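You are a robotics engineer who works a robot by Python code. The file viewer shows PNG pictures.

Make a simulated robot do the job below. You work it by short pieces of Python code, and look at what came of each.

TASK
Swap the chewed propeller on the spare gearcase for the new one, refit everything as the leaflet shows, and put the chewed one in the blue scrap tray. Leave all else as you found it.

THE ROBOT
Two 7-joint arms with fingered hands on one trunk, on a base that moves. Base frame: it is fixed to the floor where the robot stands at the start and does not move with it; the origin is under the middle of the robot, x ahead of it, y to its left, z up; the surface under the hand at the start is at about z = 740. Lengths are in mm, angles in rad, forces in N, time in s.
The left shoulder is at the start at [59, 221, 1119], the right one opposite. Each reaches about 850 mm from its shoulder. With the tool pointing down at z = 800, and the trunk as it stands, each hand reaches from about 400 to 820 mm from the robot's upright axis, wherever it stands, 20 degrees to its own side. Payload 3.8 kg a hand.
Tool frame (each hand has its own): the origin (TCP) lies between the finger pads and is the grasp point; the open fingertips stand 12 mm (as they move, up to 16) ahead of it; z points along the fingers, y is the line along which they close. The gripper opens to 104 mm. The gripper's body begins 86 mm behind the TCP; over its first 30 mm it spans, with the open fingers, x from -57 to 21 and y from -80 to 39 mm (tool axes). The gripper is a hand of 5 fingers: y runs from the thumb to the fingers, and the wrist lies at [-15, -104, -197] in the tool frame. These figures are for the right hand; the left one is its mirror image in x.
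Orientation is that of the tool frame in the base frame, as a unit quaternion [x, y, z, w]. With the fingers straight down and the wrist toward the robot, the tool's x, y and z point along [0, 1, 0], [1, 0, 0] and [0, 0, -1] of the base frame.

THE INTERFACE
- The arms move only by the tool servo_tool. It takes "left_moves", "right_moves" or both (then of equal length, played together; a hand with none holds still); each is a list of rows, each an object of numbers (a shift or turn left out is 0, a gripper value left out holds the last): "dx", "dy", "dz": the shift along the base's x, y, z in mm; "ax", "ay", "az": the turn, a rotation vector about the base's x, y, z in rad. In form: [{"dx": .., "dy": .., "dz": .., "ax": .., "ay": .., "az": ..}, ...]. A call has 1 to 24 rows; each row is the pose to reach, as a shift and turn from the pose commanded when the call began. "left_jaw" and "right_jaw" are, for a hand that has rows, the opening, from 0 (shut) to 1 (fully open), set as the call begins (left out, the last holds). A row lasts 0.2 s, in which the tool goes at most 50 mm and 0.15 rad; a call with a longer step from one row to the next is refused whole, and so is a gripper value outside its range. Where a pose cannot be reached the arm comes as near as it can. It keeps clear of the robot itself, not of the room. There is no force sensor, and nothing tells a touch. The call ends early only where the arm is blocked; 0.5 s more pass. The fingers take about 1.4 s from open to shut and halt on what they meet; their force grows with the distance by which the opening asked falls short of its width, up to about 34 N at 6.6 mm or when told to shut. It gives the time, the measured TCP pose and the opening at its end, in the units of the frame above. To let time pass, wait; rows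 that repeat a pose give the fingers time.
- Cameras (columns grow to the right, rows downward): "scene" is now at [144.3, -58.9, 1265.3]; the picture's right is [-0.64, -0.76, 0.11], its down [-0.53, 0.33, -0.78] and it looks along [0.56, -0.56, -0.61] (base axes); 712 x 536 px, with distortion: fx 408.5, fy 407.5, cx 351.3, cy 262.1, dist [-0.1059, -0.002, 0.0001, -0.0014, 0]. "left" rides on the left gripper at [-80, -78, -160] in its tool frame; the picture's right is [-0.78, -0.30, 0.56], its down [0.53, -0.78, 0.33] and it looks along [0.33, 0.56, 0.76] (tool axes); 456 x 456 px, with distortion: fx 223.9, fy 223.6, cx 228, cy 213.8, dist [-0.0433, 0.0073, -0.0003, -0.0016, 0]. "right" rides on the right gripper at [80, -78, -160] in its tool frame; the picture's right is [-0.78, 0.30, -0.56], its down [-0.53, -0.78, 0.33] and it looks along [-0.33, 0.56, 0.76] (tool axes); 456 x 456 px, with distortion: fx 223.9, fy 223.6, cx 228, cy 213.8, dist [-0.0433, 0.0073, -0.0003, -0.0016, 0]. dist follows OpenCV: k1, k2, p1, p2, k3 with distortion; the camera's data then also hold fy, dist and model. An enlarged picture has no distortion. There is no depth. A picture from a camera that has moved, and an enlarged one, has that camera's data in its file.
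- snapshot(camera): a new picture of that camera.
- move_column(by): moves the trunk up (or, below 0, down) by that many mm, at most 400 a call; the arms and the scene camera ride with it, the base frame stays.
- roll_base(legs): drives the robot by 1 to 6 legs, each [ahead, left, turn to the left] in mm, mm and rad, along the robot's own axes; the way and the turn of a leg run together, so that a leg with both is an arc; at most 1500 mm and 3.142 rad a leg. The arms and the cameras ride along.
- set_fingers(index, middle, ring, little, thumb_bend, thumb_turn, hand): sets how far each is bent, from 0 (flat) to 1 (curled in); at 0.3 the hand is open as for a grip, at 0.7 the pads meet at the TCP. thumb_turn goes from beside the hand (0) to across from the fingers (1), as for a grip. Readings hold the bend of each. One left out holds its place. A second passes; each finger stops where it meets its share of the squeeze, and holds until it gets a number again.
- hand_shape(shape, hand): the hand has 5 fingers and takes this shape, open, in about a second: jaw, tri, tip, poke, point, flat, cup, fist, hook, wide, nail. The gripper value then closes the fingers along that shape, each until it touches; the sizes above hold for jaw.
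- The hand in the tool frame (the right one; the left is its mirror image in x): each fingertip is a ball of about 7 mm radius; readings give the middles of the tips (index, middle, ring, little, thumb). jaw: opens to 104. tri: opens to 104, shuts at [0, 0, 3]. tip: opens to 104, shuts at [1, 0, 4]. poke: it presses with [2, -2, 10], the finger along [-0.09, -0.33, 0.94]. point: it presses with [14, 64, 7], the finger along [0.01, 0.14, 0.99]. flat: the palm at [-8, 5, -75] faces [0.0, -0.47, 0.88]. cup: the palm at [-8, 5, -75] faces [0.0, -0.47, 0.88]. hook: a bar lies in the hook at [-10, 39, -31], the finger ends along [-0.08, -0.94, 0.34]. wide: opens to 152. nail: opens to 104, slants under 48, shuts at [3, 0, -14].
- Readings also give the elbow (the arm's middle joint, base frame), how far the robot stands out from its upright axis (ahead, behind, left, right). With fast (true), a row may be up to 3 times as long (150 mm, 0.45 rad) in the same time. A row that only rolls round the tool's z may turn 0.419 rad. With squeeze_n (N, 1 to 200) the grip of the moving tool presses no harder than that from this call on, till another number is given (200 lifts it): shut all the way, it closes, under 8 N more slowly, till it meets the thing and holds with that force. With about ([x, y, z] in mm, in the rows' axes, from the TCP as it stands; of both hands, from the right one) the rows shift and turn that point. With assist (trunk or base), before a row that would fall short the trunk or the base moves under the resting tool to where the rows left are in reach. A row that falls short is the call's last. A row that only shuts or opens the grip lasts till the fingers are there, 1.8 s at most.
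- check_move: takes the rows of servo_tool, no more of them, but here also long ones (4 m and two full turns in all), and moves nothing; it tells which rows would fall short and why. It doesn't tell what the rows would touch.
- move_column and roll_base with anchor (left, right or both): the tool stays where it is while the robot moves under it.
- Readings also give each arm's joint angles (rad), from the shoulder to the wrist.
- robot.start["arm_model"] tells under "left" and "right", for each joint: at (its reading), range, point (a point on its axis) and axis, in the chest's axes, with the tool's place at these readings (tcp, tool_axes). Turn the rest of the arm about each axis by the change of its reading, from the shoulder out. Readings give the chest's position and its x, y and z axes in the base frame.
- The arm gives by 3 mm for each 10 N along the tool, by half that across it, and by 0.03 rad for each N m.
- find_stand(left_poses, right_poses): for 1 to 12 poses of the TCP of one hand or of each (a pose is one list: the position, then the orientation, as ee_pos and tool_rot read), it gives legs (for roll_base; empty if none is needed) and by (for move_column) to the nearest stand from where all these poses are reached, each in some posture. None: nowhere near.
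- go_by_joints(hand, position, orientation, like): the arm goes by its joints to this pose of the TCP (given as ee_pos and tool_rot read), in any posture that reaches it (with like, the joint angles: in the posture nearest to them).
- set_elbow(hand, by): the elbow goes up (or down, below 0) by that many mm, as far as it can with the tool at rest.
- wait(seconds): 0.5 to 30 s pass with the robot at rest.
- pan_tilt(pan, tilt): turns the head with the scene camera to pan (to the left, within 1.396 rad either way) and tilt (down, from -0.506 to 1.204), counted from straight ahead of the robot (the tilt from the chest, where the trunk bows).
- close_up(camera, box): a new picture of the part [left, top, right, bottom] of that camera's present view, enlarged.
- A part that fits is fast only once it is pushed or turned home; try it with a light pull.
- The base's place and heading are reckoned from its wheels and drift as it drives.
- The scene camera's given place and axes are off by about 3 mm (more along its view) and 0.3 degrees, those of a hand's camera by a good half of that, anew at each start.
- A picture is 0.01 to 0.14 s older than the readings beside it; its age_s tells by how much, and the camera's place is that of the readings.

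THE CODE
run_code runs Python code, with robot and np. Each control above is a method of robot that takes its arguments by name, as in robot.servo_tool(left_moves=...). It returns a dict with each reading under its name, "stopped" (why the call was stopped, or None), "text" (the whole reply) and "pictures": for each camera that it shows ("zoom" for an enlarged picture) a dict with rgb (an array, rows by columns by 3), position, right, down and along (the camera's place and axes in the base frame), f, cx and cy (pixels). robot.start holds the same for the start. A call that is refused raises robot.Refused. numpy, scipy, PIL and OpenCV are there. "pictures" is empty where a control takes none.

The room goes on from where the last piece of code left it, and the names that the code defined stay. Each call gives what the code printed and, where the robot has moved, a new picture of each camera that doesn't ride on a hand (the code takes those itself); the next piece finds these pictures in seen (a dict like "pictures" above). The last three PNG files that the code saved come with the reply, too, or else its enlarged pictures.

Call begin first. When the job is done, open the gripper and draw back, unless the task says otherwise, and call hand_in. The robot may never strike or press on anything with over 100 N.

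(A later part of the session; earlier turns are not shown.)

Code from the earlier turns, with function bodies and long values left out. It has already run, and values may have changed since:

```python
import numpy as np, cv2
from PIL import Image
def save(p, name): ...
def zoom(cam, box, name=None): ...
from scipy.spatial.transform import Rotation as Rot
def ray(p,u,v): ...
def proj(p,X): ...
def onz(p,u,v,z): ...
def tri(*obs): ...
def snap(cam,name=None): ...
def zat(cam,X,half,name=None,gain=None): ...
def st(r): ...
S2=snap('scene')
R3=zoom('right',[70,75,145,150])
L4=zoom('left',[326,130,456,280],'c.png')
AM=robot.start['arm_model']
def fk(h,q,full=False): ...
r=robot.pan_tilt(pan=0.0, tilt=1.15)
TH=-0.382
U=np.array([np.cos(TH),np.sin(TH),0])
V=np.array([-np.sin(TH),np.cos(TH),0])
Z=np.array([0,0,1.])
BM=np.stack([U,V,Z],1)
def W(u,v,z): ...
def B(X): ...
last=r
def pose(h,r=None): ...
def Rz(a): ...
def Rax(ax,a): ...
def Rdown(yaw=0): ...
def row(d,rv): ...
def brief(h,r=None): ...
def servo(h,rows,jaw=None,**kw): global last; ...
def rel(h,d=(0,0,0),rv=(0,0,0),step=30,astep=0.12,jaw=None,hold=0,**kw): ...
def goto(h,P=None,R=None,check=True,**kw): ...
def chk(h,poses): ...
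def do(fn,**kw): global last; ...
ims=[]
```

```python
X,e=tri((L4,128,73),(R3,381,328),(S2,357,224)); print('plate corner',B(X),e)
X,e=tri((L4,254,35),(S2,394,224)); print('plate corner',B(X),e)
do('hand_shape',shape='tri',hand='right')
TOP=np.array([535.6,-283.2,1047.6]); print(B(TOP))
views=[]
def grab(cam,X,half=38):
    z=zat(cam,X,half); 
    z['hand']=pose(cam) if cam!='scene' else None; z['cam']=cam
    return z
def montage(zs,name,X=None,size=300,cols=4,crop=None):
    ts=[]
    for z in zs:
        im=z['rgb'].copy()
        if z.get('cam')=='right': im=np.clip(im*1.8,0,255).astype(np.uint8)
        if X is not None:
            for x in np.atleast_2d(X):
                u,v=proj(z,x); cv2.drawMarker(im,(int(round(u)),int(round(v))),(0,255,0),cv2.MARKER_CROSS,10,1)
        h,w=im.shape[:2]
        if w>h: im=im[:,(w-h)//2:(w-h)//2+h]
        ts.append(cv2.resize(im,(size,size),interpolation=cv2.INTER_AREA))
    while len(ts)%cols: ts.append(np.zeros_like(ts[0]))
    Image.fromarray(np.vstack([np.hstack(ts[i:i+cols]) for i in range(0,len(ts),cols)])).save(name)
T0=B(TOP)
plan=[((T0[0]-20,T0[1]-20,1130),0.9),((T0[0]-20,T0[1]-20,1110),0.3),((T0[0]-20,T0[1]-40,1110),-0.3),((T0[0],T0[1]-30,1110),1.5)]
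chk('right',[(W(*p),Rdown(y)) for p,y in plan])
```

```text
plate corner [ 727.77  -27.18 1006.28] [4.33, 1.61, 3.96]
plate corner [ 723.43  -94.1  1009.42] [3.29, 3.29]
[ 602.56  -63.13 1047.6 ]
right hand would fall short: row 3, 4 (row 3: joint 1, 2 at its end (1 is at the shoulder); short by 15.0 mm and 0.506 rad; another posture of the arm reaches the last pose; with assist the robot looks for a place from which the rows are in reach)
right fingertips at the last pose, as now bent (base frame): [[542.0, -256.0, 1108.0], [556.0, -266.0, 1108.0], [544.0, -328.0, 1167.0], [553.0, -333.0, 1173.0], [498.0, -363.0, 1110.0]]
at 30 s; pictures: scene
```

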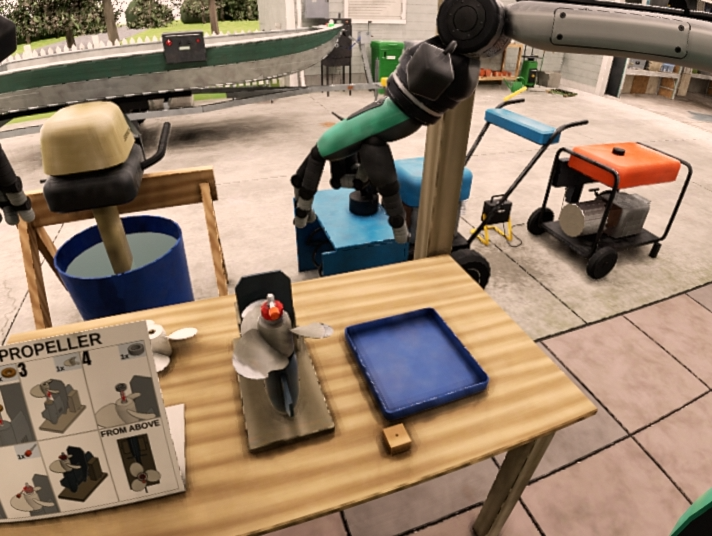

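```python
from scipy.optimize import least_squares
def chest(r=None):
    r=r or last
    return np.array(r['chest position'],float), np.array(r['chest axes'],float).T
def ik(h,P,R,q0,ch=None,wq=0.0,qref=None):
    C,CA=ch or chest(); Pc=CA.T@(np.array(P)-C); Rc=CA.T@R
    lo,hi=np.array(AM[h]['range']).T; mid=(lo+hi)/2; hr=(hi-lo)/2
    q=np.clip(np.array(q0,float),lo+0.01,hi-0.01)
    for it in range(150):
        p,Rr_,pts,axs=fk(h,q,True)
        e=np.r_[(Pc-p)/300,Rot.from_matrix(Rc@Rr_.T).as_rotvec()]
        J=np.vstack([np.cross(axs,p-pts).T/300,axs.T])
        Jp=J.T@np.linalg.inv(J@J.T+1e-4*np.eye(6))
        s=(q-mid)/hr
        g=-0.15*s**7 if qref is None else -0.3*(q-qref)
        dq=Jp@e+(np.eye(7)-Jp@J)@g
        n=np.abs(dq).max()
        if n>0.3: dq*=0.3/n
        q=np.clip(q+dq,lo,hi)
        if n<1e-3: break
    p,Rr_,pts,axs=fk(h,q,True)
    err=np.linalg.norm(Pc-p)+300*np.linalg.norm(Rot.from_matrix(Rc@Rr_.T).as_rotvec())
    return q,err,np.minimum(q-lo,hi-q).min(),C+CA@pts[3]
for h in ('right','left'):
  for du,dz in ((0,0),(50,0),(50,100)):
    C,CA=chest(); ch=(C+U*du+Z*dz,CA)
    print(h,du,dz)
    sg=1 if h=='right' else -1
    q=np.array([0.8,0.9,0.6,1.6,1.2,-1.5,0.3]) if h=='right' else np.array([1.2,0.5,-0.9,1.6,1.0,-1.7,0.9])
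    for yaw in (-0.8,-0.4,0,0.5,1.0,1.57,2.0,2.4,2.8):
        q,err,mg,el=ik(h,W(602,-63,1015),Rdown(sg*yaw),q,ch)
        print('  ',yaw,q,round(err,1),round(mg,2),B(el).round())
```

```text
right 0 0
   -0.8 [ 1.38  0.18 -1.41  1.16  0.68 -1.69  1.7 ] 0.0 0.31 [ 303. -248. 1213.]
   -0.4 [ 1.42  0.34 -1.5   1.36  0.76 -1.45  1.45] 0.0 0.56 [ 297. -295. 1226.]
   0 [ 1.42  0.47 -1.5   1.45  0.85 -1.19  1.08] 0.0 0.81 [ 286. -330. 1226.]
   0.5 [ 1.38  0.54 -1.42  1.4   1.13 -0.96  0.41] 0.0 0.94 [ 276. -349. 1219.]
   1.0 [ 1.33  0.48 -1.3   1.19  1.54 -1.01 -0.42] 0.0 0.88 [ 280. -335. 1208.]
   1.57 [ 1.36  0.23 -1.17  0.67  1.77 -1.36 -1.25] 0.0 0.63 [ 302. -264. 1217.]
   2.0 [ 1.49 -0.08 -1.17  0.08  1.76 -1.68 -1.85] 29.1 0.05 [ 307. -175. 1253.]
   2.4 [ 1.52 -0.11 -1.24  0.08  1.73 -1.87 -2.15] 66.4 0.05 [ 305. -165. 1259.]
   2.8 [ 1.55 -0.15 -1.35  0.08  1.68 -2.01 -2.49] 95.1 0.0 [ 303. -151. 1265.]
right 50 0
   -0.8 [ 1.55  0.29 -1.68  1.44  0.94 -1.68  1.94] 0.0 0.33 [ 354. -281. 1256.]
   -0.4 [ 1.58  0.44 -1.71  1.6   0.89 -1.44  1.65] 0.0 0.56 [ 343. -321. 1263.]
   0 [ 1.45  0.57 -1.56  1.69  0.83 -1.25  1.22] 0.0 0.76 [ 325. -357. 1235.]
   0.5 [ 1.36  0.66 -1.44  1.65  1.05 -1.    0.57] 0.0 0.86 [ 308. -380. 1219.]
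   1.0 [ 1.32  0.64 -1.35  1.48  1.49 -0.97 -0.24] 0.0 1.03 [ 309. -375. 1210.]
   1.57 [ 1.29  0.46 -1.22  1.13  1.78 -1.28 -1.04] 0.0 0.73 [ 330. -329. 1200.]
   2.0 [ 1.37  0.25 -1.23  0.75  1.86 -1.58 -1.54] 0.0 0.43 [ 351. -269. 1216.]
   2.4 [ 1.49 -0.08 -1.38  0.18  1.9  -1.84 -2.1 ] 10.1 0.14 [ 356. -174. 1247.]
   2.8 [ 1.52 -0.13 -1.52  0.18  1.9  -1.99 -2.43] 36.4 0.02 [ 353. -158. 1251.]
right 50 100
   -0.8 [ 0.7  -0.01 -0.73  1.31 -0.22 -1.73  1.38] 0.0 0.27 [ 265. -202. 1158.]
   -0.4 [ 0.65  0.14 -0.75  1.49 -0.06 -1.55  1.07] 0.0 0.46 [ 253. -244. 1148.]
   0 [ 0.63  0.27 -0.75  1.57  0.18 -1.35  0.73] 0.0 0.66 [ 247. -282. 1150.]
   0.5 [ 0.69  0.39 -0.76  1.54  0.59 -1.14  0.19] 0.0 0.79 [ 252. -316. 1167.]
   1.0 [ 0.8   0.41 -0.8   1.36  1.06 -1.11 -0.47] 0.0 0.82 [ 273. -322. 1190.]
   1.57 [ 1.01  0.32 -0.93  0.98  1.47 -1.3  -1.19] 0.0 0.71 [ 313. -293. 1231.]
   2.0 [ 1.22  0.09 -1.09  0.46  1.65 -1.52 -1.76] 0.0 0.42 [ 345. -225. 1278.]
   2.4 [ 1.27  0.07 -1.24  0.46  1.71 -1.7  -2.05] 35.2 0.3 [ 348. -216. 1288.]
   2.8 [ 1.33  0.02 -1.39  0.46  1.72 -1.85 -2.35] 59.2 0.16 [ 351. -202. 1300.]
left 0 0
   -0.8 [ 1.48 -0.27 -1.56  0.62  0.82 -1.59  1.72] 0.0 0.13 [ 293.  111. 1240.]
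   -0.4 [ 1.48 -0.03 -1.58  1.    0.82 -1.44  1.52] 0.0 0.37 [ 312.  179. 1238.]
   0 [ 1.47  0.13 -1.56  1.18  0.85 -1.23  1.19] 0.0 0.53 [ 314.  225. 1234.]
   0.5 [ 1.41  0.23 -1.46  1.2   1.04 -1.    0.58] 0.0 0.63 [ 310.  256. 1221.]
   1.0 [ 1.38  0.21 -1.37  1.02  1.45 -0.96 -0.24] 0.0 0.61 [ 310.  249. 1215.]
   1.57 [ 1.45 -0.19 -1.1   0.2   1.67 -1.3  -1.3 ] 0.4 0.16 [ 303.  137. 1245.]
   2.0 [ 1.41 -0.13 -1.09  0.33  1.65 -1.55 -1.57] 56.1 0.27 [ 306.  154. 1233.]
   2.4 [ 1.44 -0.14 -1.12  0.33  1.63 -1.77 -1.87] 98.2 0.24 [ 306.  149. 1240.]
   2.8 [ 1.48 -0.17 -1.19  0.33  1.59 -1.94 -2.19] 133.5 0.06 [ 305.  141. 1251.]
left 50 0
   -0.8 [ 1.59 -0.11 -1.76  1.03  1.06 -1.66  1.98] 0.0 0.29 [ 359.  156. 1265.]
   -0.4 [ 1.6   0.06 -1.75  1.29  0.96 -1.48  1.73] 0.0 0.46 [ 366.  206. 1267.]
   0 [ 1.5   0.22 -1.63  1.44  0.85 -1.3   1.36] 0.0 0.62 [ 364.  251. 1244.]
   0.5 [ 1.41  0.34 -1.49  1.47  0.96 -1.06  0.75] 0.0 0.74 [ 355.  286. 1220.]
   1.0 [ 1.37  0.35 -1.42  1.34  1.35 -0.95 -0.02] 0.0 0.75 [ 352.  290. 1212.]
   1.57 [ 1.33  0.19 -1.26  0.97  1.7  -1.2  -0.9 ] 0.0 0.59 [ 358.  244. 1205.]
   2.0 [ 1.43 -0.13 -1.23  0.36  1.82 -1.51 -1.55] 0.0 0.27 [ 356.  153. 1235.]
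   2.4 [ 1.44 -0.15 -1.24  0.36  1.79 -1.73 -1.85] 40.2 0.25 [ 355.  146. 1238.]
   2.8 [ 1.48 -0.19 -1.31  0.36  1.76 -1.91 -2.15] 73.3 0.09 [ 353.  135. 1246.]
left 50 100
   -0.8 [ 1.25 -0.17 -1.56  0.86  0.64 -1.61  1.91] 0.0 0.24 [ 338.  141. 1277.]
   -0.4 [ 1.27  0.03 -1.61  1.15  0.63 -1.43  1.68] 0.0 0.43 [ 349.  196. 1277.]
   0 [ 1.21  0.17 -1.53  1.31  0.58 -1.23  1.32] 0.0 0.58 [ 345.  239. 1264.]
   0.5 [ 1.17  0.29 -1.45  1.35  0.76 -0.95  0.72] 0.0 0.69 [ 337.  272. 1256.]
   1.0 [ 1.18  0.29 -1.41  1.21  1.25 -0.82 -0.12] 0.0 0.69 [ 339.  274. 1260.]
   1.57 [ 1.18  0.1  -1.25  0.79  1.65 -1.1  -1.08] 0.0 0.51 [ 345.  220. 1263.]
   2.0 [ 1.25 -0.14 -1.14  0.33  1.66 -1.41 -1.65] 21.4 0.26 [ 345.  150. 1287.]
   2.4 [ 1.27 -0.16 -1.17  0.33  1.62 -1.63 -1.94] 62.7 0.24 [ 344.  143. 1292.]
   2.8 [ 1.31 -0.2  -1.25  0.33  1.56 -1.81 -2.24] 94.5 0.2 [ 344.  133. 1301.]
at 30 s; pictures: none, as the robot has not moved
```

```python
def gj(h,P,R,like=None):
    kw=dict(hand=h,position=[float(x) for x in P],orientation=[float(x) for x in Rot.from_matrix(R).as_quat()])
    if like is not None: kw['like']=[float(x) for x in like]
    return do('go_by_joints',**kw)
QR=np.array([1.42,0.47,-1.5,1.45,0.85,-1.19,1.08])
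P=W(520,-260,1170);R=Rdown(0.3)
q,err,mg,el=ik('right',P,R,QR);print(q,err,mg,B(el))
gj('right',P,R,q); brief('right')
snap('left','b.png'); p=snap('right'); Image.fromarray(np.clip(p['rgb']*2.0,0,255).astype(np.uint8)).save('c.png')
```

```text
[ 1.6   1.16 -1.3   1.83  1.41 -1.22  0.38] 0.0002975028090516391 0.6837889002124065 [ 158.01 -478.55 1281.84]
right uvz [ 519.67 -260.24 1170.1 ] z [-0.  0. -1.] y [ 0.96  0.29 -0.  ] w 97.6 q [1.524, 1.143, -1.225, 1.824, 1.379, -1.241, 0.377] elb [ 161. -474. 1276.] stop None
at 36 s; pictures: scene, b.png, c.png
```

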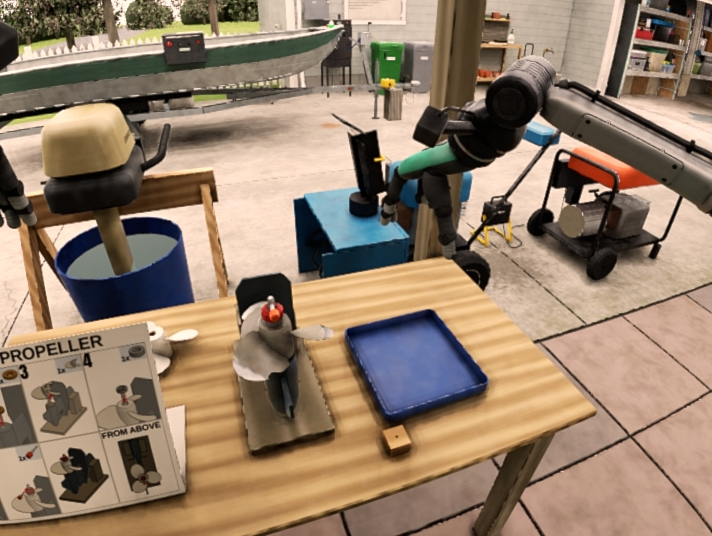

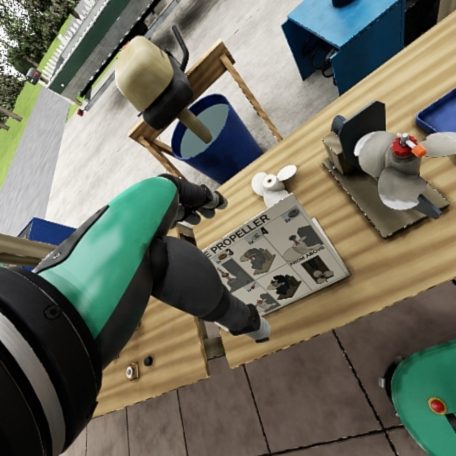

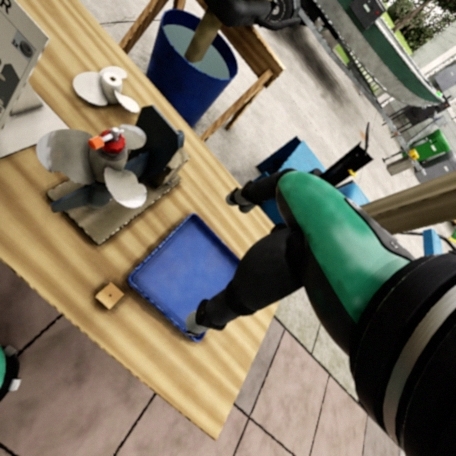

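```python
QL=np.array([1.47,0.13,-1.56,1.18,0.85,-1.23,1.19])
goto('left',W(400,150,1200),Rdown(-1.9)); brief('left')
Lq=snap('left','b.png')
```

```text
left uvz [ 402.98  148.53 1202.2 ] z [ 0.   -0.01 -1.  ] y [-0.33 -0.95  0.  ] w 103.7 q [1.346, 0.874, -0.873, 1.74, 2.054, -1.724, -0.909] elb [ 226.  429. 1240.] stop None
at 42 s; pictures: scene, b.png
```

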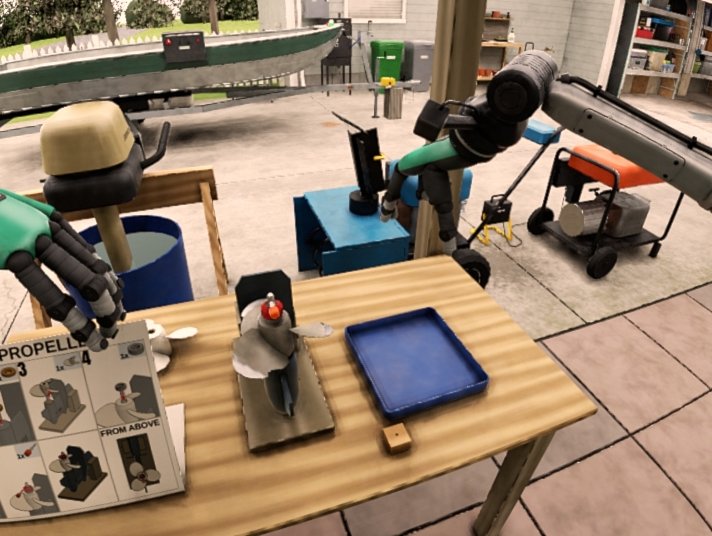

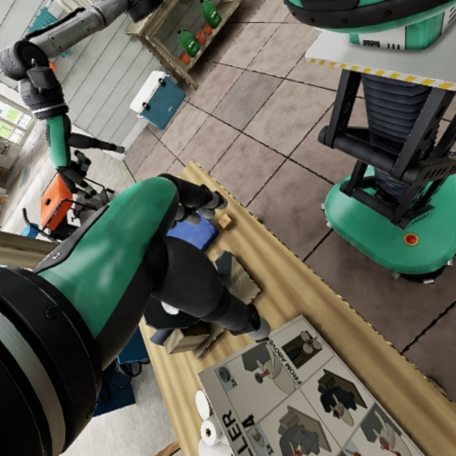

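```python
for n,(u,v) in dict(plat=(306,60),knee=(322,135),knee2=(425,172),basefront=(345,240)).items():
    print(n,[B(onz(Lq,u,v,z)).round().tolist() for z in (200,300,500,600,700,800,900,1000)])
print('edge',B(onz(Lq,300,285,740)),B(onz(Lq,440,395,740)))
```

```text
plat [[-651.0, -1113.0, 200.0], [-564.0, -995.0, 300.0], [-392.0, -761.0, 500.0], [-305.0, -644.0, 600.0], [-219.0, -526.0, 700.0], [-133.0, -409.0, 800.0], [-46.0, -292.0, 900.0], [40.0, -175.0, 1000.0]]
knee [[-183.0, -567.0, 200.0], [-137.0, -496.0, 300.0], [-45.0, -356.0, 500.0], [1.0, -286.0, 600.0], [47.0, -216.0, 700.0], [93.0, -145.0, 800.0], [139.0, -75.0, 900.0], [185.0, -5.0, 1000.0]]
knee2 [[-217.0, -9.0, 200.0], [-168.0, 13.0, 300.0], [-70.0, 57.0, 500.0], [-21.0, 80.0, 600.0], [28.0, 102.0, 700.0], [77.0, 124.0, 800.0], [126.0, 146.0, 900.0], [175.0, 168.0, 1000.0]]
basefront [[236.0, -63.0, 200.0], [246.0, -36.0, 300.0], [265.0, 18.0, 500.0], [275.0, 45.0, 600.0], [285.0, 71.0, 700.0], [295.0, 98.0, 800.0], [305.0, 125.0, 900.0], [315.0, 152.0, 1000.0]]
edge [455.36  77.95 740.  ] [408.2  392.46 740.  ]
at 42 s; pictures: none, as the robot has not moved
```

```python
do('roll_base',legs=[[60,-10,0.018]]); st(last)
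do('pan_tilt',pan=-0.1,tilt=0.7)
def Rpin(pitch=0.0):  # left hand, index on top, fingers along +U, pitched down
    return Rax(V,pitch)@np.stack([-Z,V,U],1)
rng=np.random.default_rng(0)
def iks(h,P,R,n=12,ch=None):
    out=[]
    lo,hi=np.array(AM[h]['range']).T
    for i in range(n):
        q,err,mg,el=ik(h,P,R,lo+(hi-lo)*(0.15+0.7*rng.random(7)),ch)
        if err<1: out.append((mg,q,el))
    out.sort(key=lambda t:-t[0])
    for mg,q,el in out: print('  ',round(mg,2),q,B(el).round())
    return out
for pt in (0,0.25):
    print(pt); iks('left',W(571,-63,1037),Rpin(pt),8)
print('a'); iks('left',W(571,-63,1037),np.stack([V,Z,U],1),8)
```

```text
t 46.1 stopped None
left [481.3, -38.2, 1202.1] [0.941, -0.34, 0.0, 0.004] w 103.7 q [1.344, 0.874, -0.873, 1.74, 2.054, -1.724, -0.908] elb [419.3, 283.4, 1242.4]
right [445.9, -461.3, 1170.1] [0.73, 0.683, 0.0, 0.0] w 97.6 q [1.531, 1.143, -1.22, 1.827, 1.382, -1.251, 0.377] elb [34.3, -537.7, 1274.4]
base [50.6, -32.7, -0.377] chest [35.0, -26.4, 1275.8] [-347.0, 110.0]
0
   0.14 [ 0.41 -0.26 -1.    1.23  1.75  1.67 -0.08] [ 198.  111. 1024.]
0.25
   0.11 [ 0.39 -0.29 -0.94  1.36  1.88  1.69 -0.36] [ 194.  103. 1026.]
   0.1 [ 0.38 -0.3  -0.93  1.36 -1.29 -1.68  2.78] [ 191.  101. 1025.]
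   0.09 [ 0.37 -0.31 -0.91  1.36 -1.3  -1.67  2.77] [ 188.   99. 1025.]
   0.04 [ 1.62 -0.3  -2.22  1.36  0.78 -1.96 -2.47] [ 353.  101. 1261.]
a
   0.56 [ 0.49  0.16 -1.24  1.37 -1.83 -1.32  2.  ] [ 218.  230. 1016.]
   0.46 [ 0.29  0.06 -0.97  1.37  1.02  1.14 -1.06] [172. 204. 995.]
   0.45 [ 0.27  0.05 -0.94  1.37  0.99  1.12 -1.04] [167. 201. 994.]
   0.42 [ 0.24  0.02 -0.89  1.37  0.92  1.09 -1.02] [158. 194. 992.]
at 48 s; pictures: scene
```

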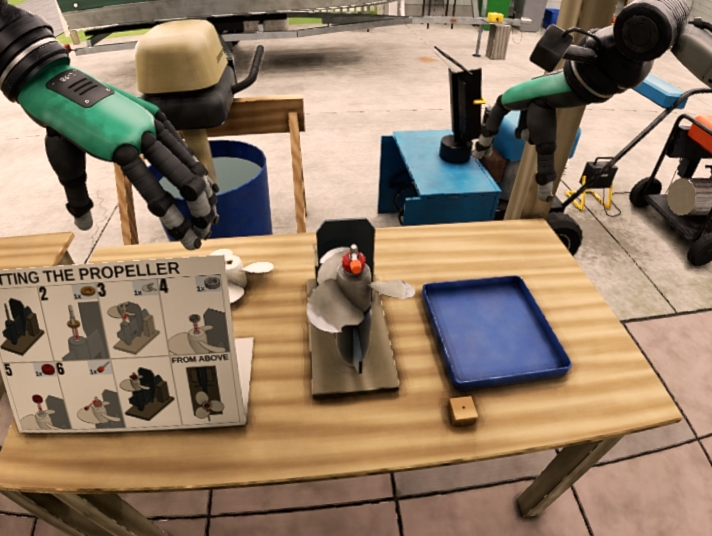

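```python
def Rroll(phi,pitch=0.0):  # fingers along +U; phi=0: y up (palm down); phi>0 rolls about +U
    return Rax(V,pitch)@Rax(U,phi)@np.stack([V,Z,U],1)
def best(h,P,R,n=8,ch=None):
    out=[]
    lo,hi=np.array(AM[h]['range']).T
    for i in range(n):
        q,err,mg,el=ik(h,P,R,lo+(hi-lo)*(0.15+0.7*rng.random(7)),ch)
        if err<1: out.append((mg,q,el))
    out.sort(key=lambda t:-t[0]); return out
for h in ('left','right'):
    for phi in (-1.57,-1.0,-0.5,0,0.5,1.0,1.57):
        R=Rroll(phi,0.1)
        o=best(h,W(571,-63,1037),R)
        camp=R@np.array([-80 if h=='left' else 80,-78,-160])
        print(h,phi,'cam',B(camp).round(),[(round(m,2),q.round(1).tolist(),B(e).round().tolist()) for m,q,e in o[:1]])
```

```text
left -1.57 cam [-151.  -78.   96.] [(np.float64(0.07), [0.4, -0.3, -0.9, 1.3, -1.4, -1.6, 2.9], [186.0, 103.0, 1022.0])]
left -1.0 cam [-157. -109.   41.] [(np.float64(0.24), [0.4, -0.2, -1.1, 1.3, -1.6, -1.6, 2.6], [198.0, 138.0, 1015.0])]
left -0.5 cam [-162. -108.  -14.] [(np.float64(0.41), [0.4, 0.0, -1.2, 1.3, -1.7, -1.5, 2.3], [207.0, 184.0, 1011.0])]
left 0 cam [-167.  -80.  -62.] [(np.float64(0.61), [0.5, 0.2, -1.3, 1.5, -1.6, -1.3, 1.9], [228.0, 243.0, 1022.0])]
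left 0.5 cam [-170.  -33.  -90.] [(np.float64(0.81), [0.7, 0.4, -1.5, 1.6, 1.7, 1.1, -1.6], [255.0, 299.0, 1056.0])]
left 1.0 cam [-170.   22.  -93.] [(np.float64(0.69), [0.8, 0.5, -1.5, 1.8, 1.9, 0.9, -2.2], [270.0, 337.0, 1089.0])]
left 1.57 cam [-167.   78.  -64.] [(np.float64(0.55), [0.3, 0.4, -0.9, 2.0, -0.3, -0.5, -0.7], [185.0, 304.0, 1017.0])]
right -1.57 cam [-167.  -78.  -64.] [(np.float64(0.42), [0.9, 1.0, -1.5, 2.1, -0.8, -0.5, 0.3], [235.0, -453.0, 1155.0])]
right -1.0 cam [-170.  -22.  -93.] [(np.float64(0.55), [0.8, 0.9, -1.5, 2.0, 1.8, 0.8, -1.9], [229.0, -436.0, 1122.0])]
right -0.5 cam [-170.   33.  -90.] [(np.float64(0.69), [0.7, 0.7, -1.4, 1.8, -1.5, -1.1, 1.6], [230.0, -403.0, 1087.0])]
right 0 cam [-167.   80.  -62.] [(np.float64(0.81), [0.3, 0.5, -1.1, 1.7, -1.8, -1.2, 2.0], [176.0, -340.0, 1018.0])]
right 0.5 cam [-162.  108.  -14.] [(np.float64(0.65), [0.2, 0.3, -0.9, 1.6, -1.7, -1.3, 2.3], [160.0, -281.0, 996.0])]
right 1.0 cam [-157.  109.   41.] [(np.float64(0.46), [0.2, 0.1, -0.8, 1.6, 1.5, 1.4, -0.6], [146.0, -227.0, 988.0])]
right 1.57 cam [-151.   78.   96.] [(np.float64(0.18), [0.2, -0.1, -0.8, 1.7, -1.4, -1.4, 2.8], [140.0, -185.0, 991.0])]
at 48 s; pictures: none, as the robot has not moved
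```

```python
goto('left',W(450,260,1220),Rdown(-1.0)); brief('left')
plan=[((590,-120,1150),0.3),((600,-90,1110),-0.5),((600,-80,1110),0.2),((600,-80,1110),0.9),((610,-80,1110),1.6),((560,-160,1110),1.2),((540,-200,1090),0.4),((540,-110,1180),-0.3)]
VR=[]
for p,y in plan:
    goto('right',W(*p),Rdown(y)); do('wait',seconds=0.5); brief('right')
    VR.append(grab('right',TOP))
montage(VR,'a.png',TOP)
```

```text
left uvz [ 450.52  261.17 1220.7 ] z [-0.  0. -1.] y [ 0.54 -0.84 -0.  ] w 103.7 q [1.236, 1.421, -0.737, 2.0, 1.97, -1.419, -0.368] elb [ 145.  496. 1271.] stop None
right uvz [ 588.11 -119.69 1148.  ] z [-0. -0. -1.] y [ 0.96  0.29 -0.  ] w 97.6 q [1.529, 0.806, -1.286, 1.84, 1.157, -1.321, 0.735] elb [ 303. -421. 1269.] stop None
right uvz [ 602.05  -91.89 1110.3 ] z [ 0. -0. -1.] y [ 0.88 -0.48  0.01] w 97.6 q [1.541, 0.494, -1.408, 1.686, 0.869, -1.751, 1.578] elb [ 352. -344. 1262.] stop None
right uvz [ 599.06  -78.01 1112.2 ] z [-0.  0. -1.] y [ 0.98  0.2  -0.  ] w 97.6 q [1.524, 0.677, -1.381, 1.785, 1.03, -1.316, 0.934] elb [ 329. -390. 1263.] stop None
right uvz [ 601.07  -80.86 1108.2 ] z [-0. -0. -1.] y [ 0.62  0.78 -0.  ] w 97.6 q [1.447, 0.716, -1.276, 1.625, 1.464, -1.124, -0.014] elb [ 320. -401. 1247.] stop None
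right uvz [ 610.65  -79.49 1110.7 ] z [ 0.  0. -1.] y [-0.03  1.    0.  ] w 97.6 q [1.433, 0.503, -1.173, 1.176, 1.84, -1.421, -0.962] elb [ 350. -347. 1242.] stop None
right uvz [ 557.05 -159.33 1110.4 ] z [-0.  0. -1.] y [0.36 0.93 0.  ] w 97.6 q [1.347, 0.944, -1.161, 1.703, 1.751, -1.215, -0.503] elb [ 273. -455. 1241.] stop None
right uvz [ 542.96 -202.06 1089.3 ] z [ 0.  0. -1.] y [0.92 0.39 0.  ] w 97.6 q [1.344, 1.164, -1.248, 2.059, 1.21, -1.121, 0.531] elb [ 226. -488. 1251.] stop None
right uvz [ 539.18 -108.42 1183.  ] z [ 0.  0. -1.] y [ 0.96 -0.3   0.  ] w 97.6 q [1.599, 0.665, -1.262, 1.969, 1.018, -1.827, 1.44] elb [ 331. -389. 1285.] stop None
at 82 s; pictures: scene, a.png
```

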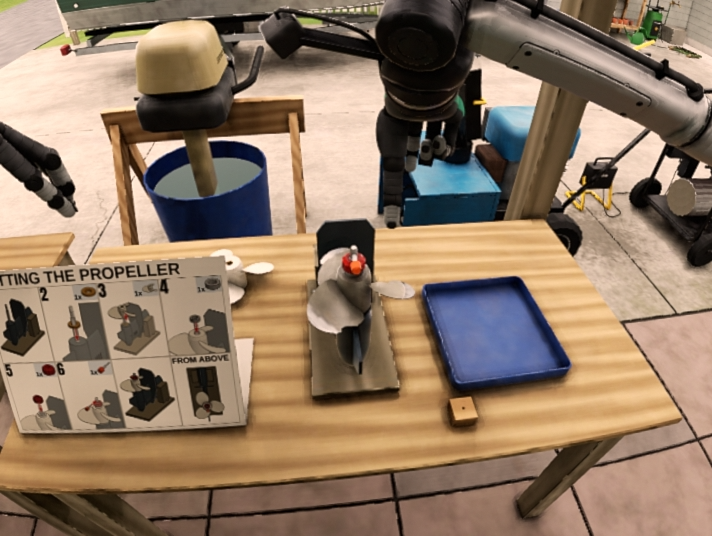

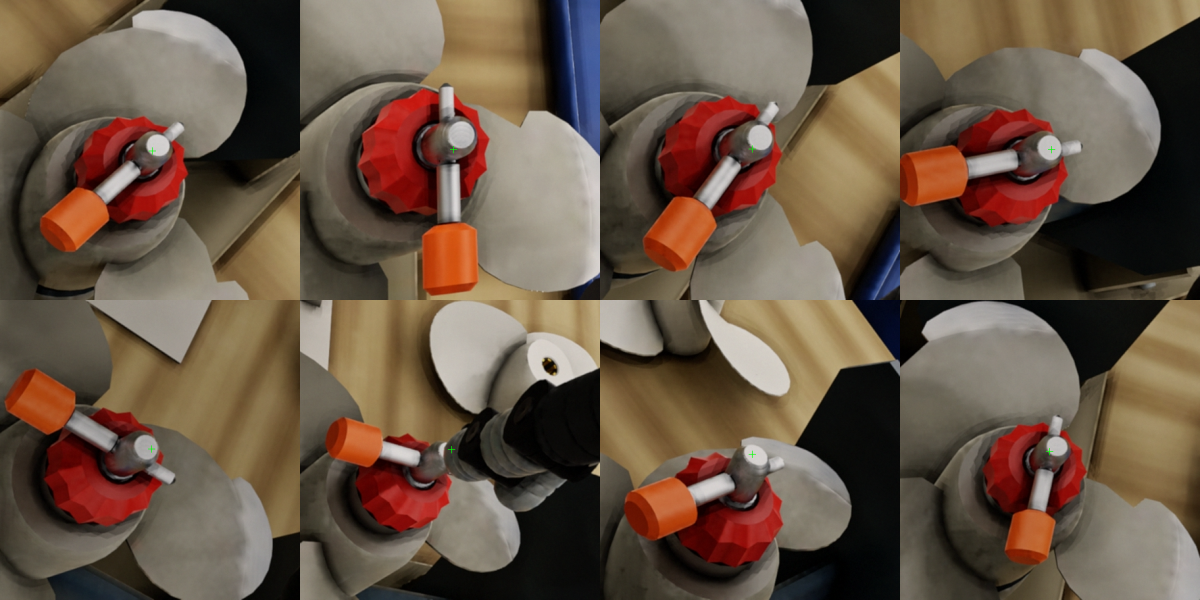

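```python
from scipy import ndimage as ndi
def tipdisc(z,guess,rad=16):
    g=z['rgb'].astype(float).mean(2); g=cv2.GaussianBlur(g,(0,0),1.0)
    u,v=guess; yy,xx=np.mgrid[:g.shape[0],:g.shape[1]]
    d=np.hypot(xx-u,yy-v); val=np.median(g[d<4])
    m=(g>val*0.88)&(d<rad*1.6)
    m=ndi.binary_opening(m,iterations=3)
    lab,n=ndi.label(m); m=lab==lab[int(v),int(u)]
    return xx[m].mean(),yy[m].mean(),m.sum()
gs=[(157,143),(161,133),(159,137),(148,148),(146,146),None,(153,154),(157,145)]
obsR=[]
for z,g in zip(VR,gs):
    if g is None: continue
    u,v,a=tipdisc(z,np.array(g)*456/300); print(round(u,1),round(v,1),a); obsR.append((z,u,v))
X,e=tri(*obsR); print(B(X),e)
def orange(z):
    hsv=cv2.cvtColor(z['rgb'],cv2.COLOR_RGB2HSV).astype(int)
    m=(hsv[...,0]>=5)&(hsv[...,0]<=14)&(hsv[...,1]>175)
    m=ndi.binary_opening(m,iterations=2); lab,n=ndi.label(m)
    if n==0: return None
    m=lab==(np.argmax(np.bincount(lab.ravel())[1:])+1)
    m=ndi.binary_fill_holes(m)
    yy,xx=np.nonzero(m); edge=(xx.min()==0 or yy.min()==0 or xx.max()==m.shape[1]-1 or yy.max()==m.shape[0]-1)
    return xx.mean(),yy.mean(),m.sum(),edge
obsRo=[]
for z in VR:
    o=orange(z); print(o)
    if not o[3]: obsRo.append((z,o[0],o[1]))
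Xo,e=tri(*obsRo); print(B(Xo),e)
def corr(z,c):
    z=dict(z); A=np.stack([z['right'],z['down'],z['along']],1)
    z['position']=np.array(z['position'])+A@c[:3]
    A=A@Rot.from_rotvec(c[3:]).as_matrix(); z['right'],z['down'],z['along']=A.T
    return z
def fitcam(groups,X0s,sp=1.7,sa=0.003):
    def res(x):
        c=x[:6]; out=[c[:3]/sp*0.5,c[3:]/sa*0.5]
        for k,g in enumerate(groups):
            X=x[6+3*k:9+3*k]
            for z,u,v in g:
                zz=corr(z,c); dist=(X-zz['position'])@zz['along']
                out.append((proj(zz,X)-[u,v])*dist/z['f'])
        return np.concatenate(out)
    s=least_squares(res,np.r_[np.zeros(6),np.concatenate(X0s)],x_scale=np.r_[[1]*3,[0.003]*3,[1]*3*len(groups)])
    return s
s=fitcam([obsR,obsRo],[X,Xo]); print(s.x[:3],s.x[3:6]*1000,B(s.x[6:9]),B(s.x[9:12])); print(s.fun[6:].reshape(-1,2))
```

```text
240.0 220.4 804
244.6 204.3 1174
243.2 208.6 992
227.4 224.2 951
221.8 223.5 953
236.6 235.0 785
238.2 222.0 642
[ 604.04  -63.62 1048.19] [0.93, 2.6, 2.21, 2.23, 3.12, 0.85, 1.41]
(np.float64(112.49299926308032), np.float64(333.43994104642593), np.int64(6785), np.False_)
(np.float64(226.48652818991098), np.float64(393.50160237388724), np.int64(8425), np.False_)
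(np.float64(120.08179835191468), np.float64(354.3382210373243), np.int64(8252), np.False_)
(np.float64(48.84985537733368), np.float64(266.2239021824875), np.int64(7606), np.True_)
(np.float64(61.775200337410375), np.float64(154.48615211584422), np.int64(7113), np.False_)
(np.float64(81.33229036295369), np.float64(215.89027951606175), np.int64(4794), np.False_)
(np.float64(86.95024875621891), np.float64(321.38600102933606), np.int64(5829), np.False_)
(np.float64(196.37242063492064), np.float64(359.71289682539685), np.int64(5040), np.False_)
[ 574.02  -63.95 1035.72] [1.32, 2.86, 2.44, 2.89, 2.59, 1.58, 1.6]
[ 0.09  3.2  -1.39] [-2.11  0.41  4.81] [ 603.26  -65.73 1045.  ] [ 573.02  -65.72 1032.74]
[[ 0.11  0.38]
 [-0.02 -0.08]
 [-0.6   0.99]
 [ 0.77 -0.29]
 [ 0.15 -0.29]
 [-0.09  0.28]
 [-0.09 -0.68]
 [ 0.13  0.46]
 [-0.36 -0.25]
 [-0.72  0.86]
 [-0.12 -0.01]
 [-0.01 -0.51]
 [ 1.03 -0.04]
 [-0.17 -0.54]]
at 82 s; pictures: none, as the robot has not moved
```

```python
goto('right',W(560,-300,1130),Rdown(0.7)); do('wait',seconds=0.5); brief('right')
VR.append(grab('right',TOP))
do('hand_shape',shape='tri',hand='left')
goto('left',W(560,60,1170),Rdown(-0.5)); brief('left')
plan=[((590,-10,1150),-0.3,0),((600,-35,1110),0.4,0),((600,-45,1110),-0.3,0),((600,-40,1110),-1.0,0),((580,-20,1110),-1.5,0),((540,70,1100),-0.4,0),((520,-30,1110),-0.1,-0.5),((500,-40,1100),0.0,-0.9)]
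VL=[]
for p,y,pt in plan:
    goto('left',W(*p),Rax(V,pt)@Rdown(y)); do('wait',seconds=0.5); brief('left')
    VL.append(grab('left',TOP))
montage(VL+VR[-1:],'a.png',TOP,cols=3,size=330)
```

```text
right uvz [ 559.21 -299.64 1127.4 ] z [-0. -0. -1.] y [ 0.77  0.64 -0.  ] w 97.6 q [1.37, 1.283, -1.157, 1.789, 1.679, -1.138, -0.222] elb [ 192. -506. 1263.] stop None
left uvz [ 560.3    61.39 1168.4 ] z [ 0.  0. -1.] y [ 0.88 -0.48  0.  ] w 102.2 q [1.415, 0.717, -1.082, 1.876, 1.182, -1.417, 0.569] elb [ 318.  381. 1244.] stop None
left uvz [ 588.58  -11.95 1150.7 ] z [ 0.  0. -1.] y [ 0.95 -0.3   0.  ] w 102.2 q [1.452, 0.445, -1.18, 1.693, 0.974, -1.48, 0.836] elb [ 354.  311. 1244.] stop None
left uvz [ 601.61  -35.81 1109.8 ] z [-0.  0. -1.] y [ 0.92  0.39 -0.  ] w 102.2 q [1.452, 0.169, -1.297, 1.464, 0.73, -1.805, 1.491] elb [ 369.  232. 1238.] stop None
left uvz [ 600.03  -43.13 1111.2 ] z [-0.  0. -1.] y [ 0.96 -0.29 -0.  ] w 102.2 q [1.415, 0.354, -1.251, 1.6, 0.901, -1.41, 0.874] elb [ 361.  287. 1231.] stop None
left uvz [ 600.36  -40.74 1109.7 ] z [-0.   -0.01 -1.  ] y [ 0.54 -0.84  0.01] w 102.2 q [1.367, 0.405, -1.154, 1.461, 1.337, -1.206, -0.031] elb [ 356.  301. 1222.] stop None
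left uvz [ 579.96  -20.8  1109.8 ] z [ 0.01 -0.   -1.  ] y [ 0.07 -1.    0.  ] w 102.2 q [1.347, 0.394, -1.087, 1.342, 1.627, -1.353, -0.653] elb [ 353.  301. 1220.] stop None
left uvz [ 540.49   71.54 1099.2 ] z [-0.01  0.   -1.  ] y [ 0.92 -0.39 -0.01] w 102.2 q [1.295, 0.815, -1.164, 2.021, 1.028, -1.339, 0.742] elb [ 294.  405. 1222.] stop None
left uvz [ 519.6   -30.72 1111.5 ] z [ 0.48  0.   -0.88] y [ 0.87 -0.1   0.48] w 102.2 q [1.267, 0.476, -1.417, 2.196, 0.171, -1.672, 1.374] elb [ 339.  319. 1188.] stop None
left uvz [ 499.34  -40.91 1099.7 ] z [ 0.78 -0.01 -0.62] y [0.62 0.   0.78] w 102.2 q [1.204, 0.407, -1.719, 2.199, -0.445, -1.817, 1.606] elb [ 337.  299. 1162.] stop None
at 122 s; pictures: scene, a.png
```

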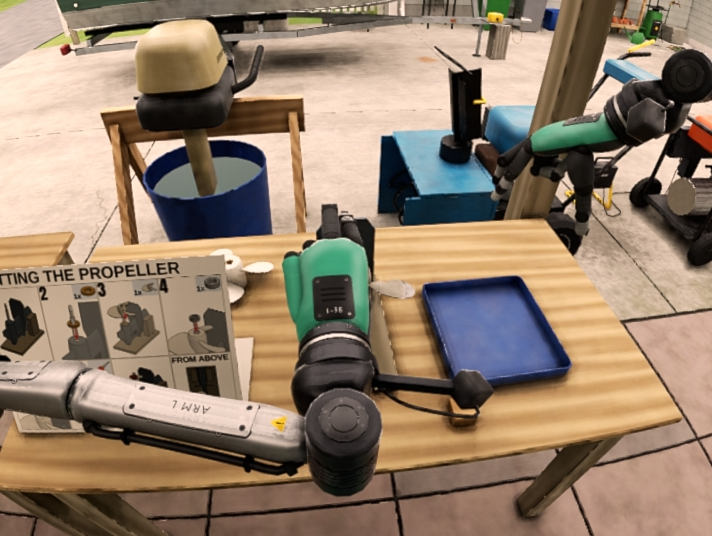

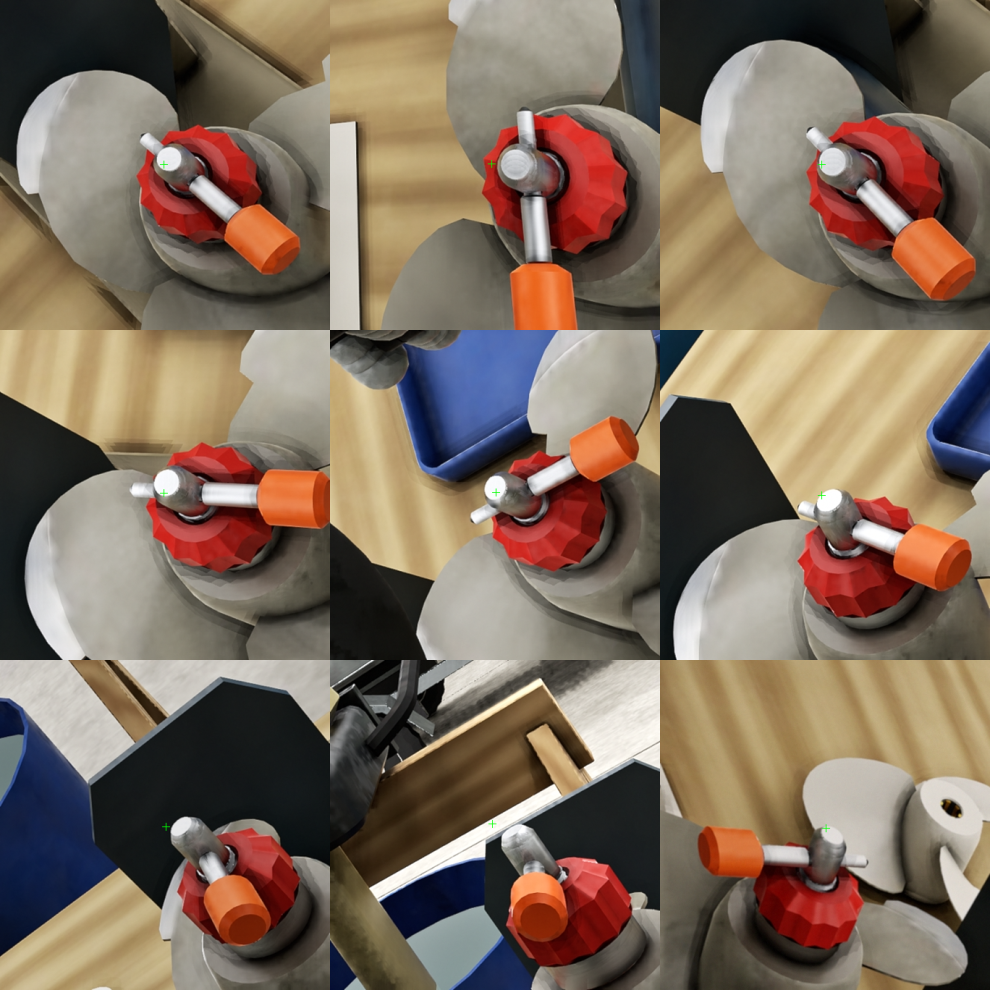

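```python
gs=[(169,159),(187,162),(173,159),(166,146),(166,155),(174,166),(184,164),(186,170)]
obsL=[]
for i,(z,g) in enumerate(zip(VL,gs)):
    g=np.array(g)*456/330
    u,v,a=tipdisc(z,g)
    print(round(u,1),round(v,1),a,g.round(1))
    if i in (1,5,6,7): u,v=g
    obsL.append((z,u,v))
obsLo=[]
for z in VL:
    o=orange(z)
    if o and not o[3]: obsLo.append((z,o[0],o[1]))
o=orange(VR[-1]); obsRo.append((VR[-1],o[0],o[1]))
def fitall(groups,X0s,cams=('left','right')):
    n=6*len(cams)
    def res(x):
        cs={c:x[6*i:6*i+6] for i,c in enumerate(cams)}; out=[]
        for c in cams:
            k=1.8 if c=='scene' else 1
            out+=[cs[c][:3]/(1.7*k)*0.5,cs[c][3:]/(0.003*k)*0.5]
        for k,g in enumerate(groups):
            X=x[n+3*k:n+3+3*k]
            for z,u,v in g:
                zz=corr(z,cs[z['cam']]); dist=(X-zz['position'])@zz['along']
                out.append((proj(zz,X)-[u,v])*dist/z['f'])
        return np.concatenate(out)
    s=least_squares(res,np.r_[np.zeros(n),np.concatenate(X0s)],x_scale=np.r_[([1]*3+[0.003]*3)*len(cams),[1]*3*len(groups)])
    return s
s=fitcam([obsL,obsLo],[X,Xo]); print('left only',s.x[:3],s.x[3:6]*1000,B(s.x[6:9]),B(s.x[9:12]),np.std(s.fun[6:]))
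s=fitall([obsL+obsR,obsLo+obsRo],[X,Xo]); print(s.x[:3],s.x[3:6]*1000,s.x[6:9],s.x[9:12]*1000,B(s.x[12:15]),B(s.x[15:18]),np.std(s.fun[12:])); print(s.fun[12:].reshape(-1,2).T)
CAL={'left':s.x[:6],'right':s.x[6:12],'scene':np.zeros(6)}
TOP=s.x[12:15]; HEAD=s.x[15:18]
```

```text
233.3 219.1 802 [233.5 219.7]
256.9 226.2 1259 [258.4 223.9]
237.9 223.0 1044 [239.1 219.7]
229.8 210.6 897 [229.4 201.7]
228.0 217.8 691 [229.4 214.2]
233.6 234.7 727 [240.4 229.4]
250.3 229.8 448 [254.3 226.6]
254.7 237.1 404 [257.  234.9]
left only [-0.12 -1.5  -1.17] [-2.2   0.93 -2.9 ] [ 604.25  -67.63 1042.73] [ 572.57  -67.04 1030.46] 0.6903550912091008
[-0.22 -0.25  0.55] [-1.77  1.03 -3.25] [-0.71  4.21  0.53] [-1.41 -0.97  2.52] [ 603.65  -66.27 1042.61] [ 573.05  -65.99 1030.09] 0.7187689151486354
[[ 1.45 -1.47  0.7   0.71  0.92 -0.28 -0.31 -1.57  0.59  0.14 -0.27  0.94 -0.06  0.61  0.43  0.59  0.13  0.3  -0.27 -0.21 -0.7   0.05 -0.62 -0.95
  -0.57 -0.18  1.18 -0.13 -1.21]
 [ 0.19  0.01 -1.2   0.69  0.03 -0.34  1.23  0.38  0.3  -0.66  0.91  0.05  0.25  0.44 -1.15  0.05 -1.08  1.36 -1.29  0.55 -0.61  0.4  -0.46  0.85
   0.1  -0.25  0.07 -0.73  0.23]]
at 122 s; pictures: none, as the robot has not moved
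```

```python
def cc(z): return corr(z,CAL[z['cam']])
def circ(C,r,ax=Z,n=48):
    ax=np.array(ax,float)/np.linalg.norm(ax); a=np.cross(ax,[0.3,0.5,0.81] if abs(ax[2])<0.9 else [1,0,0]); a/=np.linalg.norm(a); b=np.cross(ax,a)
    t=np.linspace(0,2*np.pi,n+1)[:,None]
    return np.array(C)+r*(np.cos(t)*a+np.sin(t)*b)
def draw(z,curves=(),pts=(),k=2,grid=True,gain=None,raw=False):
    im=z['rgb']
    if gain is None: gain=1.8 if z.get('cam')=='right' else 1
    im=np.clip(im*float(gain),0,255).astype(np.uint8)
    im=cv2.resize(im,None,fx=k,fy=k,interpolation=cv2.INTER_CUBIC)
    zz=z if raw else cc(z)
    cols=[(0,255,0),(0,255,255),(255,0,255),(255,255,0),(80,160,255)]
    for i,c in enumerate(curves):
        p=(proj(zz,c)+0.5)*k-0.5
        cv2.polylines(im,[np.round(p*16).astype(np.int32)],False,cols[i%5],1,cv2.LINE_AA,4)
    for x in pts:
        u,v=(proj(zz,x)+0.5)*k-0.5; cv2.drawMarker(im,(int(round(u)),int(round(v))),(0,255,0),cv2.MARKER_CROSS,10,1)
    if grid:
        h,w=z['rgb'].shape[:2]
        for t in range(0,max(h,w),50):
            T=int(t*k); cv2.line(im,(T,0),(T,8),(255,255,0),1); cv2.line(im,(0,T),(8,T),(255,255,0),1)
            cv2.putText(im,str(t),(T+2,20),0,0.4,(255,255,0),1); cv2.putText(im,str(t),(10,T+4),0,0.4,(255,255,0),1)
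    return im
def out(name,*ims):
    h=max(i.shape[0] for i in ims)
    Image.fromarray(np.hstack([np.pad(i,((0,h-i.shape[0]),(0,0),(0,0))) for i in ims])).save(name)
out('a.png',draw(VR[-1]));out('b.png',draw(VL[1]));out('c.png',draw(VL[5]))
```

```text
at 122 s; pictures: a.png, b.png, c.png
```

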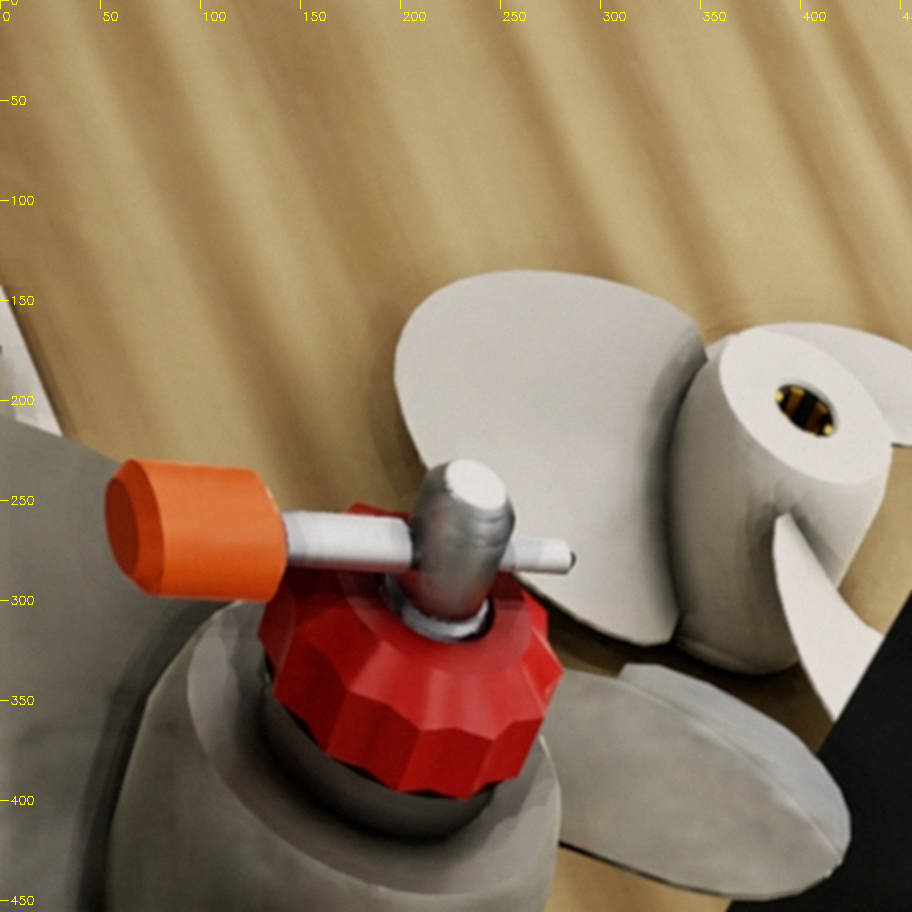

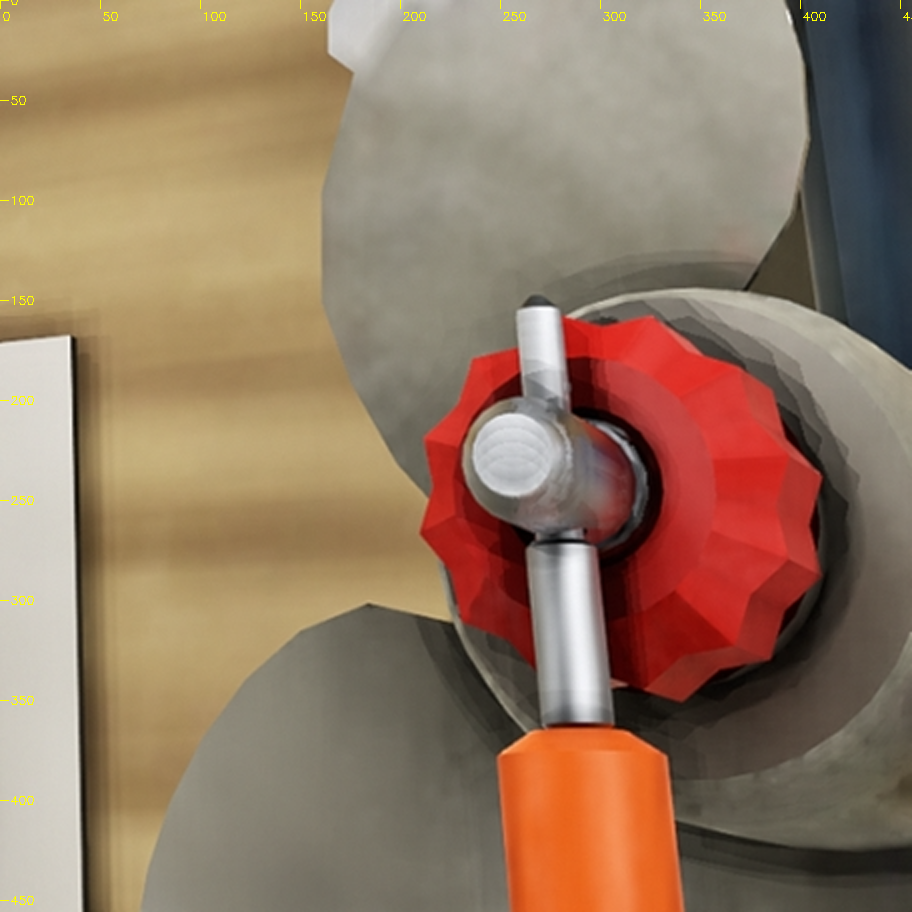

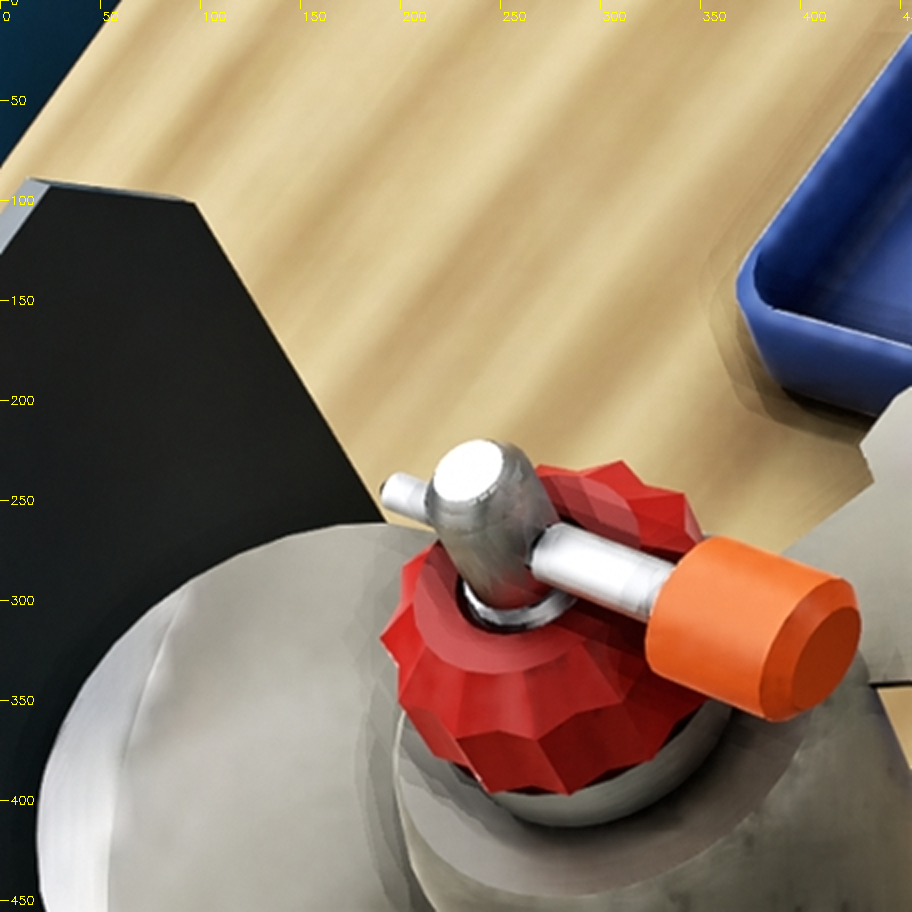

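```python
def aligned(z,u,v,X):
    zz=cc(z); o,d=ray(zz,u,v); P=o+d*((X-o)@d); zz['position']=zz['position']+(X-P); return zz
a1=aligned(VL[1],256.2,227.3,TOP); a5=aligned(VL[5],234,235,TOP); ar=aligned(VR[-1],237.7,242.7,TOP)
X,e=tri((a1,269,148),(a5,190,245),(ar,288,279)); print('tip',B(X-TOP),e)
X,e=tri((a5,413,328),(ar,60,262)); print('face',B(X-TOP),e)
zp=TOP[2]-12
for n,uv in dict(tip=(269,148),thinL=(258,154),thinR=(280,154),thL=(264,272),thR=(298,272),thL2=(271,361),thR2=(307,361),hL=(249,378),hR=(333,378),hL2=(255,455),hR2=(341,455)).items(): print(n,B(onz(a1,*uv,zp)-TOP))
def stack(T):
    cs=[circ(T,3.4),circ(T-3*Z,5.5),circ(T-20*Z,7),circ(T-20*Z,12),circ(T-26*Z,18),circ(T-38*Z,18),circ(T-40*Z,16),circ(T-50*Z,16),circ(T-50*Z,23)]
    A=T-12*Z
    cs+=[circ(A+U*15,2,U),circ(A-U*6,3,U),circ(A-U*23.5,7.5,U),circ(A-U*37,7.5,U),circ(A-U*39,5.5,U)]
    return cs
out('a.png',draw(ar,stack(TOP),raw=True));out('b.png',draw(a1,stack(TOP),raw=True));out('c.png',draw(a5,stack(TOP),raw=True))
```

```text
tip [ 16.53   0.35 -11.28] [0.38, 0.21, 0.3]
face [-39.24  -0.26 -10.27] [0.11, 0.11]
tip [ 16.45   0.27 -12.  ]
thinL [ 15.55   2.41 -12.  ]
thinR [ 15.12  -1.66 -12.  ]
thL [ -5.83   3.13 -12.  ]
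thR [ -6.16  -2.93 -12.  ]
thL2 [-21.1   3.2 -12. ]
thR2 [-21.21  -3.06 -12.  ]
hL [-23.88   7.35 -12.  ]
hR [-24.05  -7.18 -12.  ]
hL2 [-36.51   7.34 -12.  ]
hR2 [-36.26  -7.23 -12.  ]
at 122 s; pictures: a.png, b.png, c.png
```

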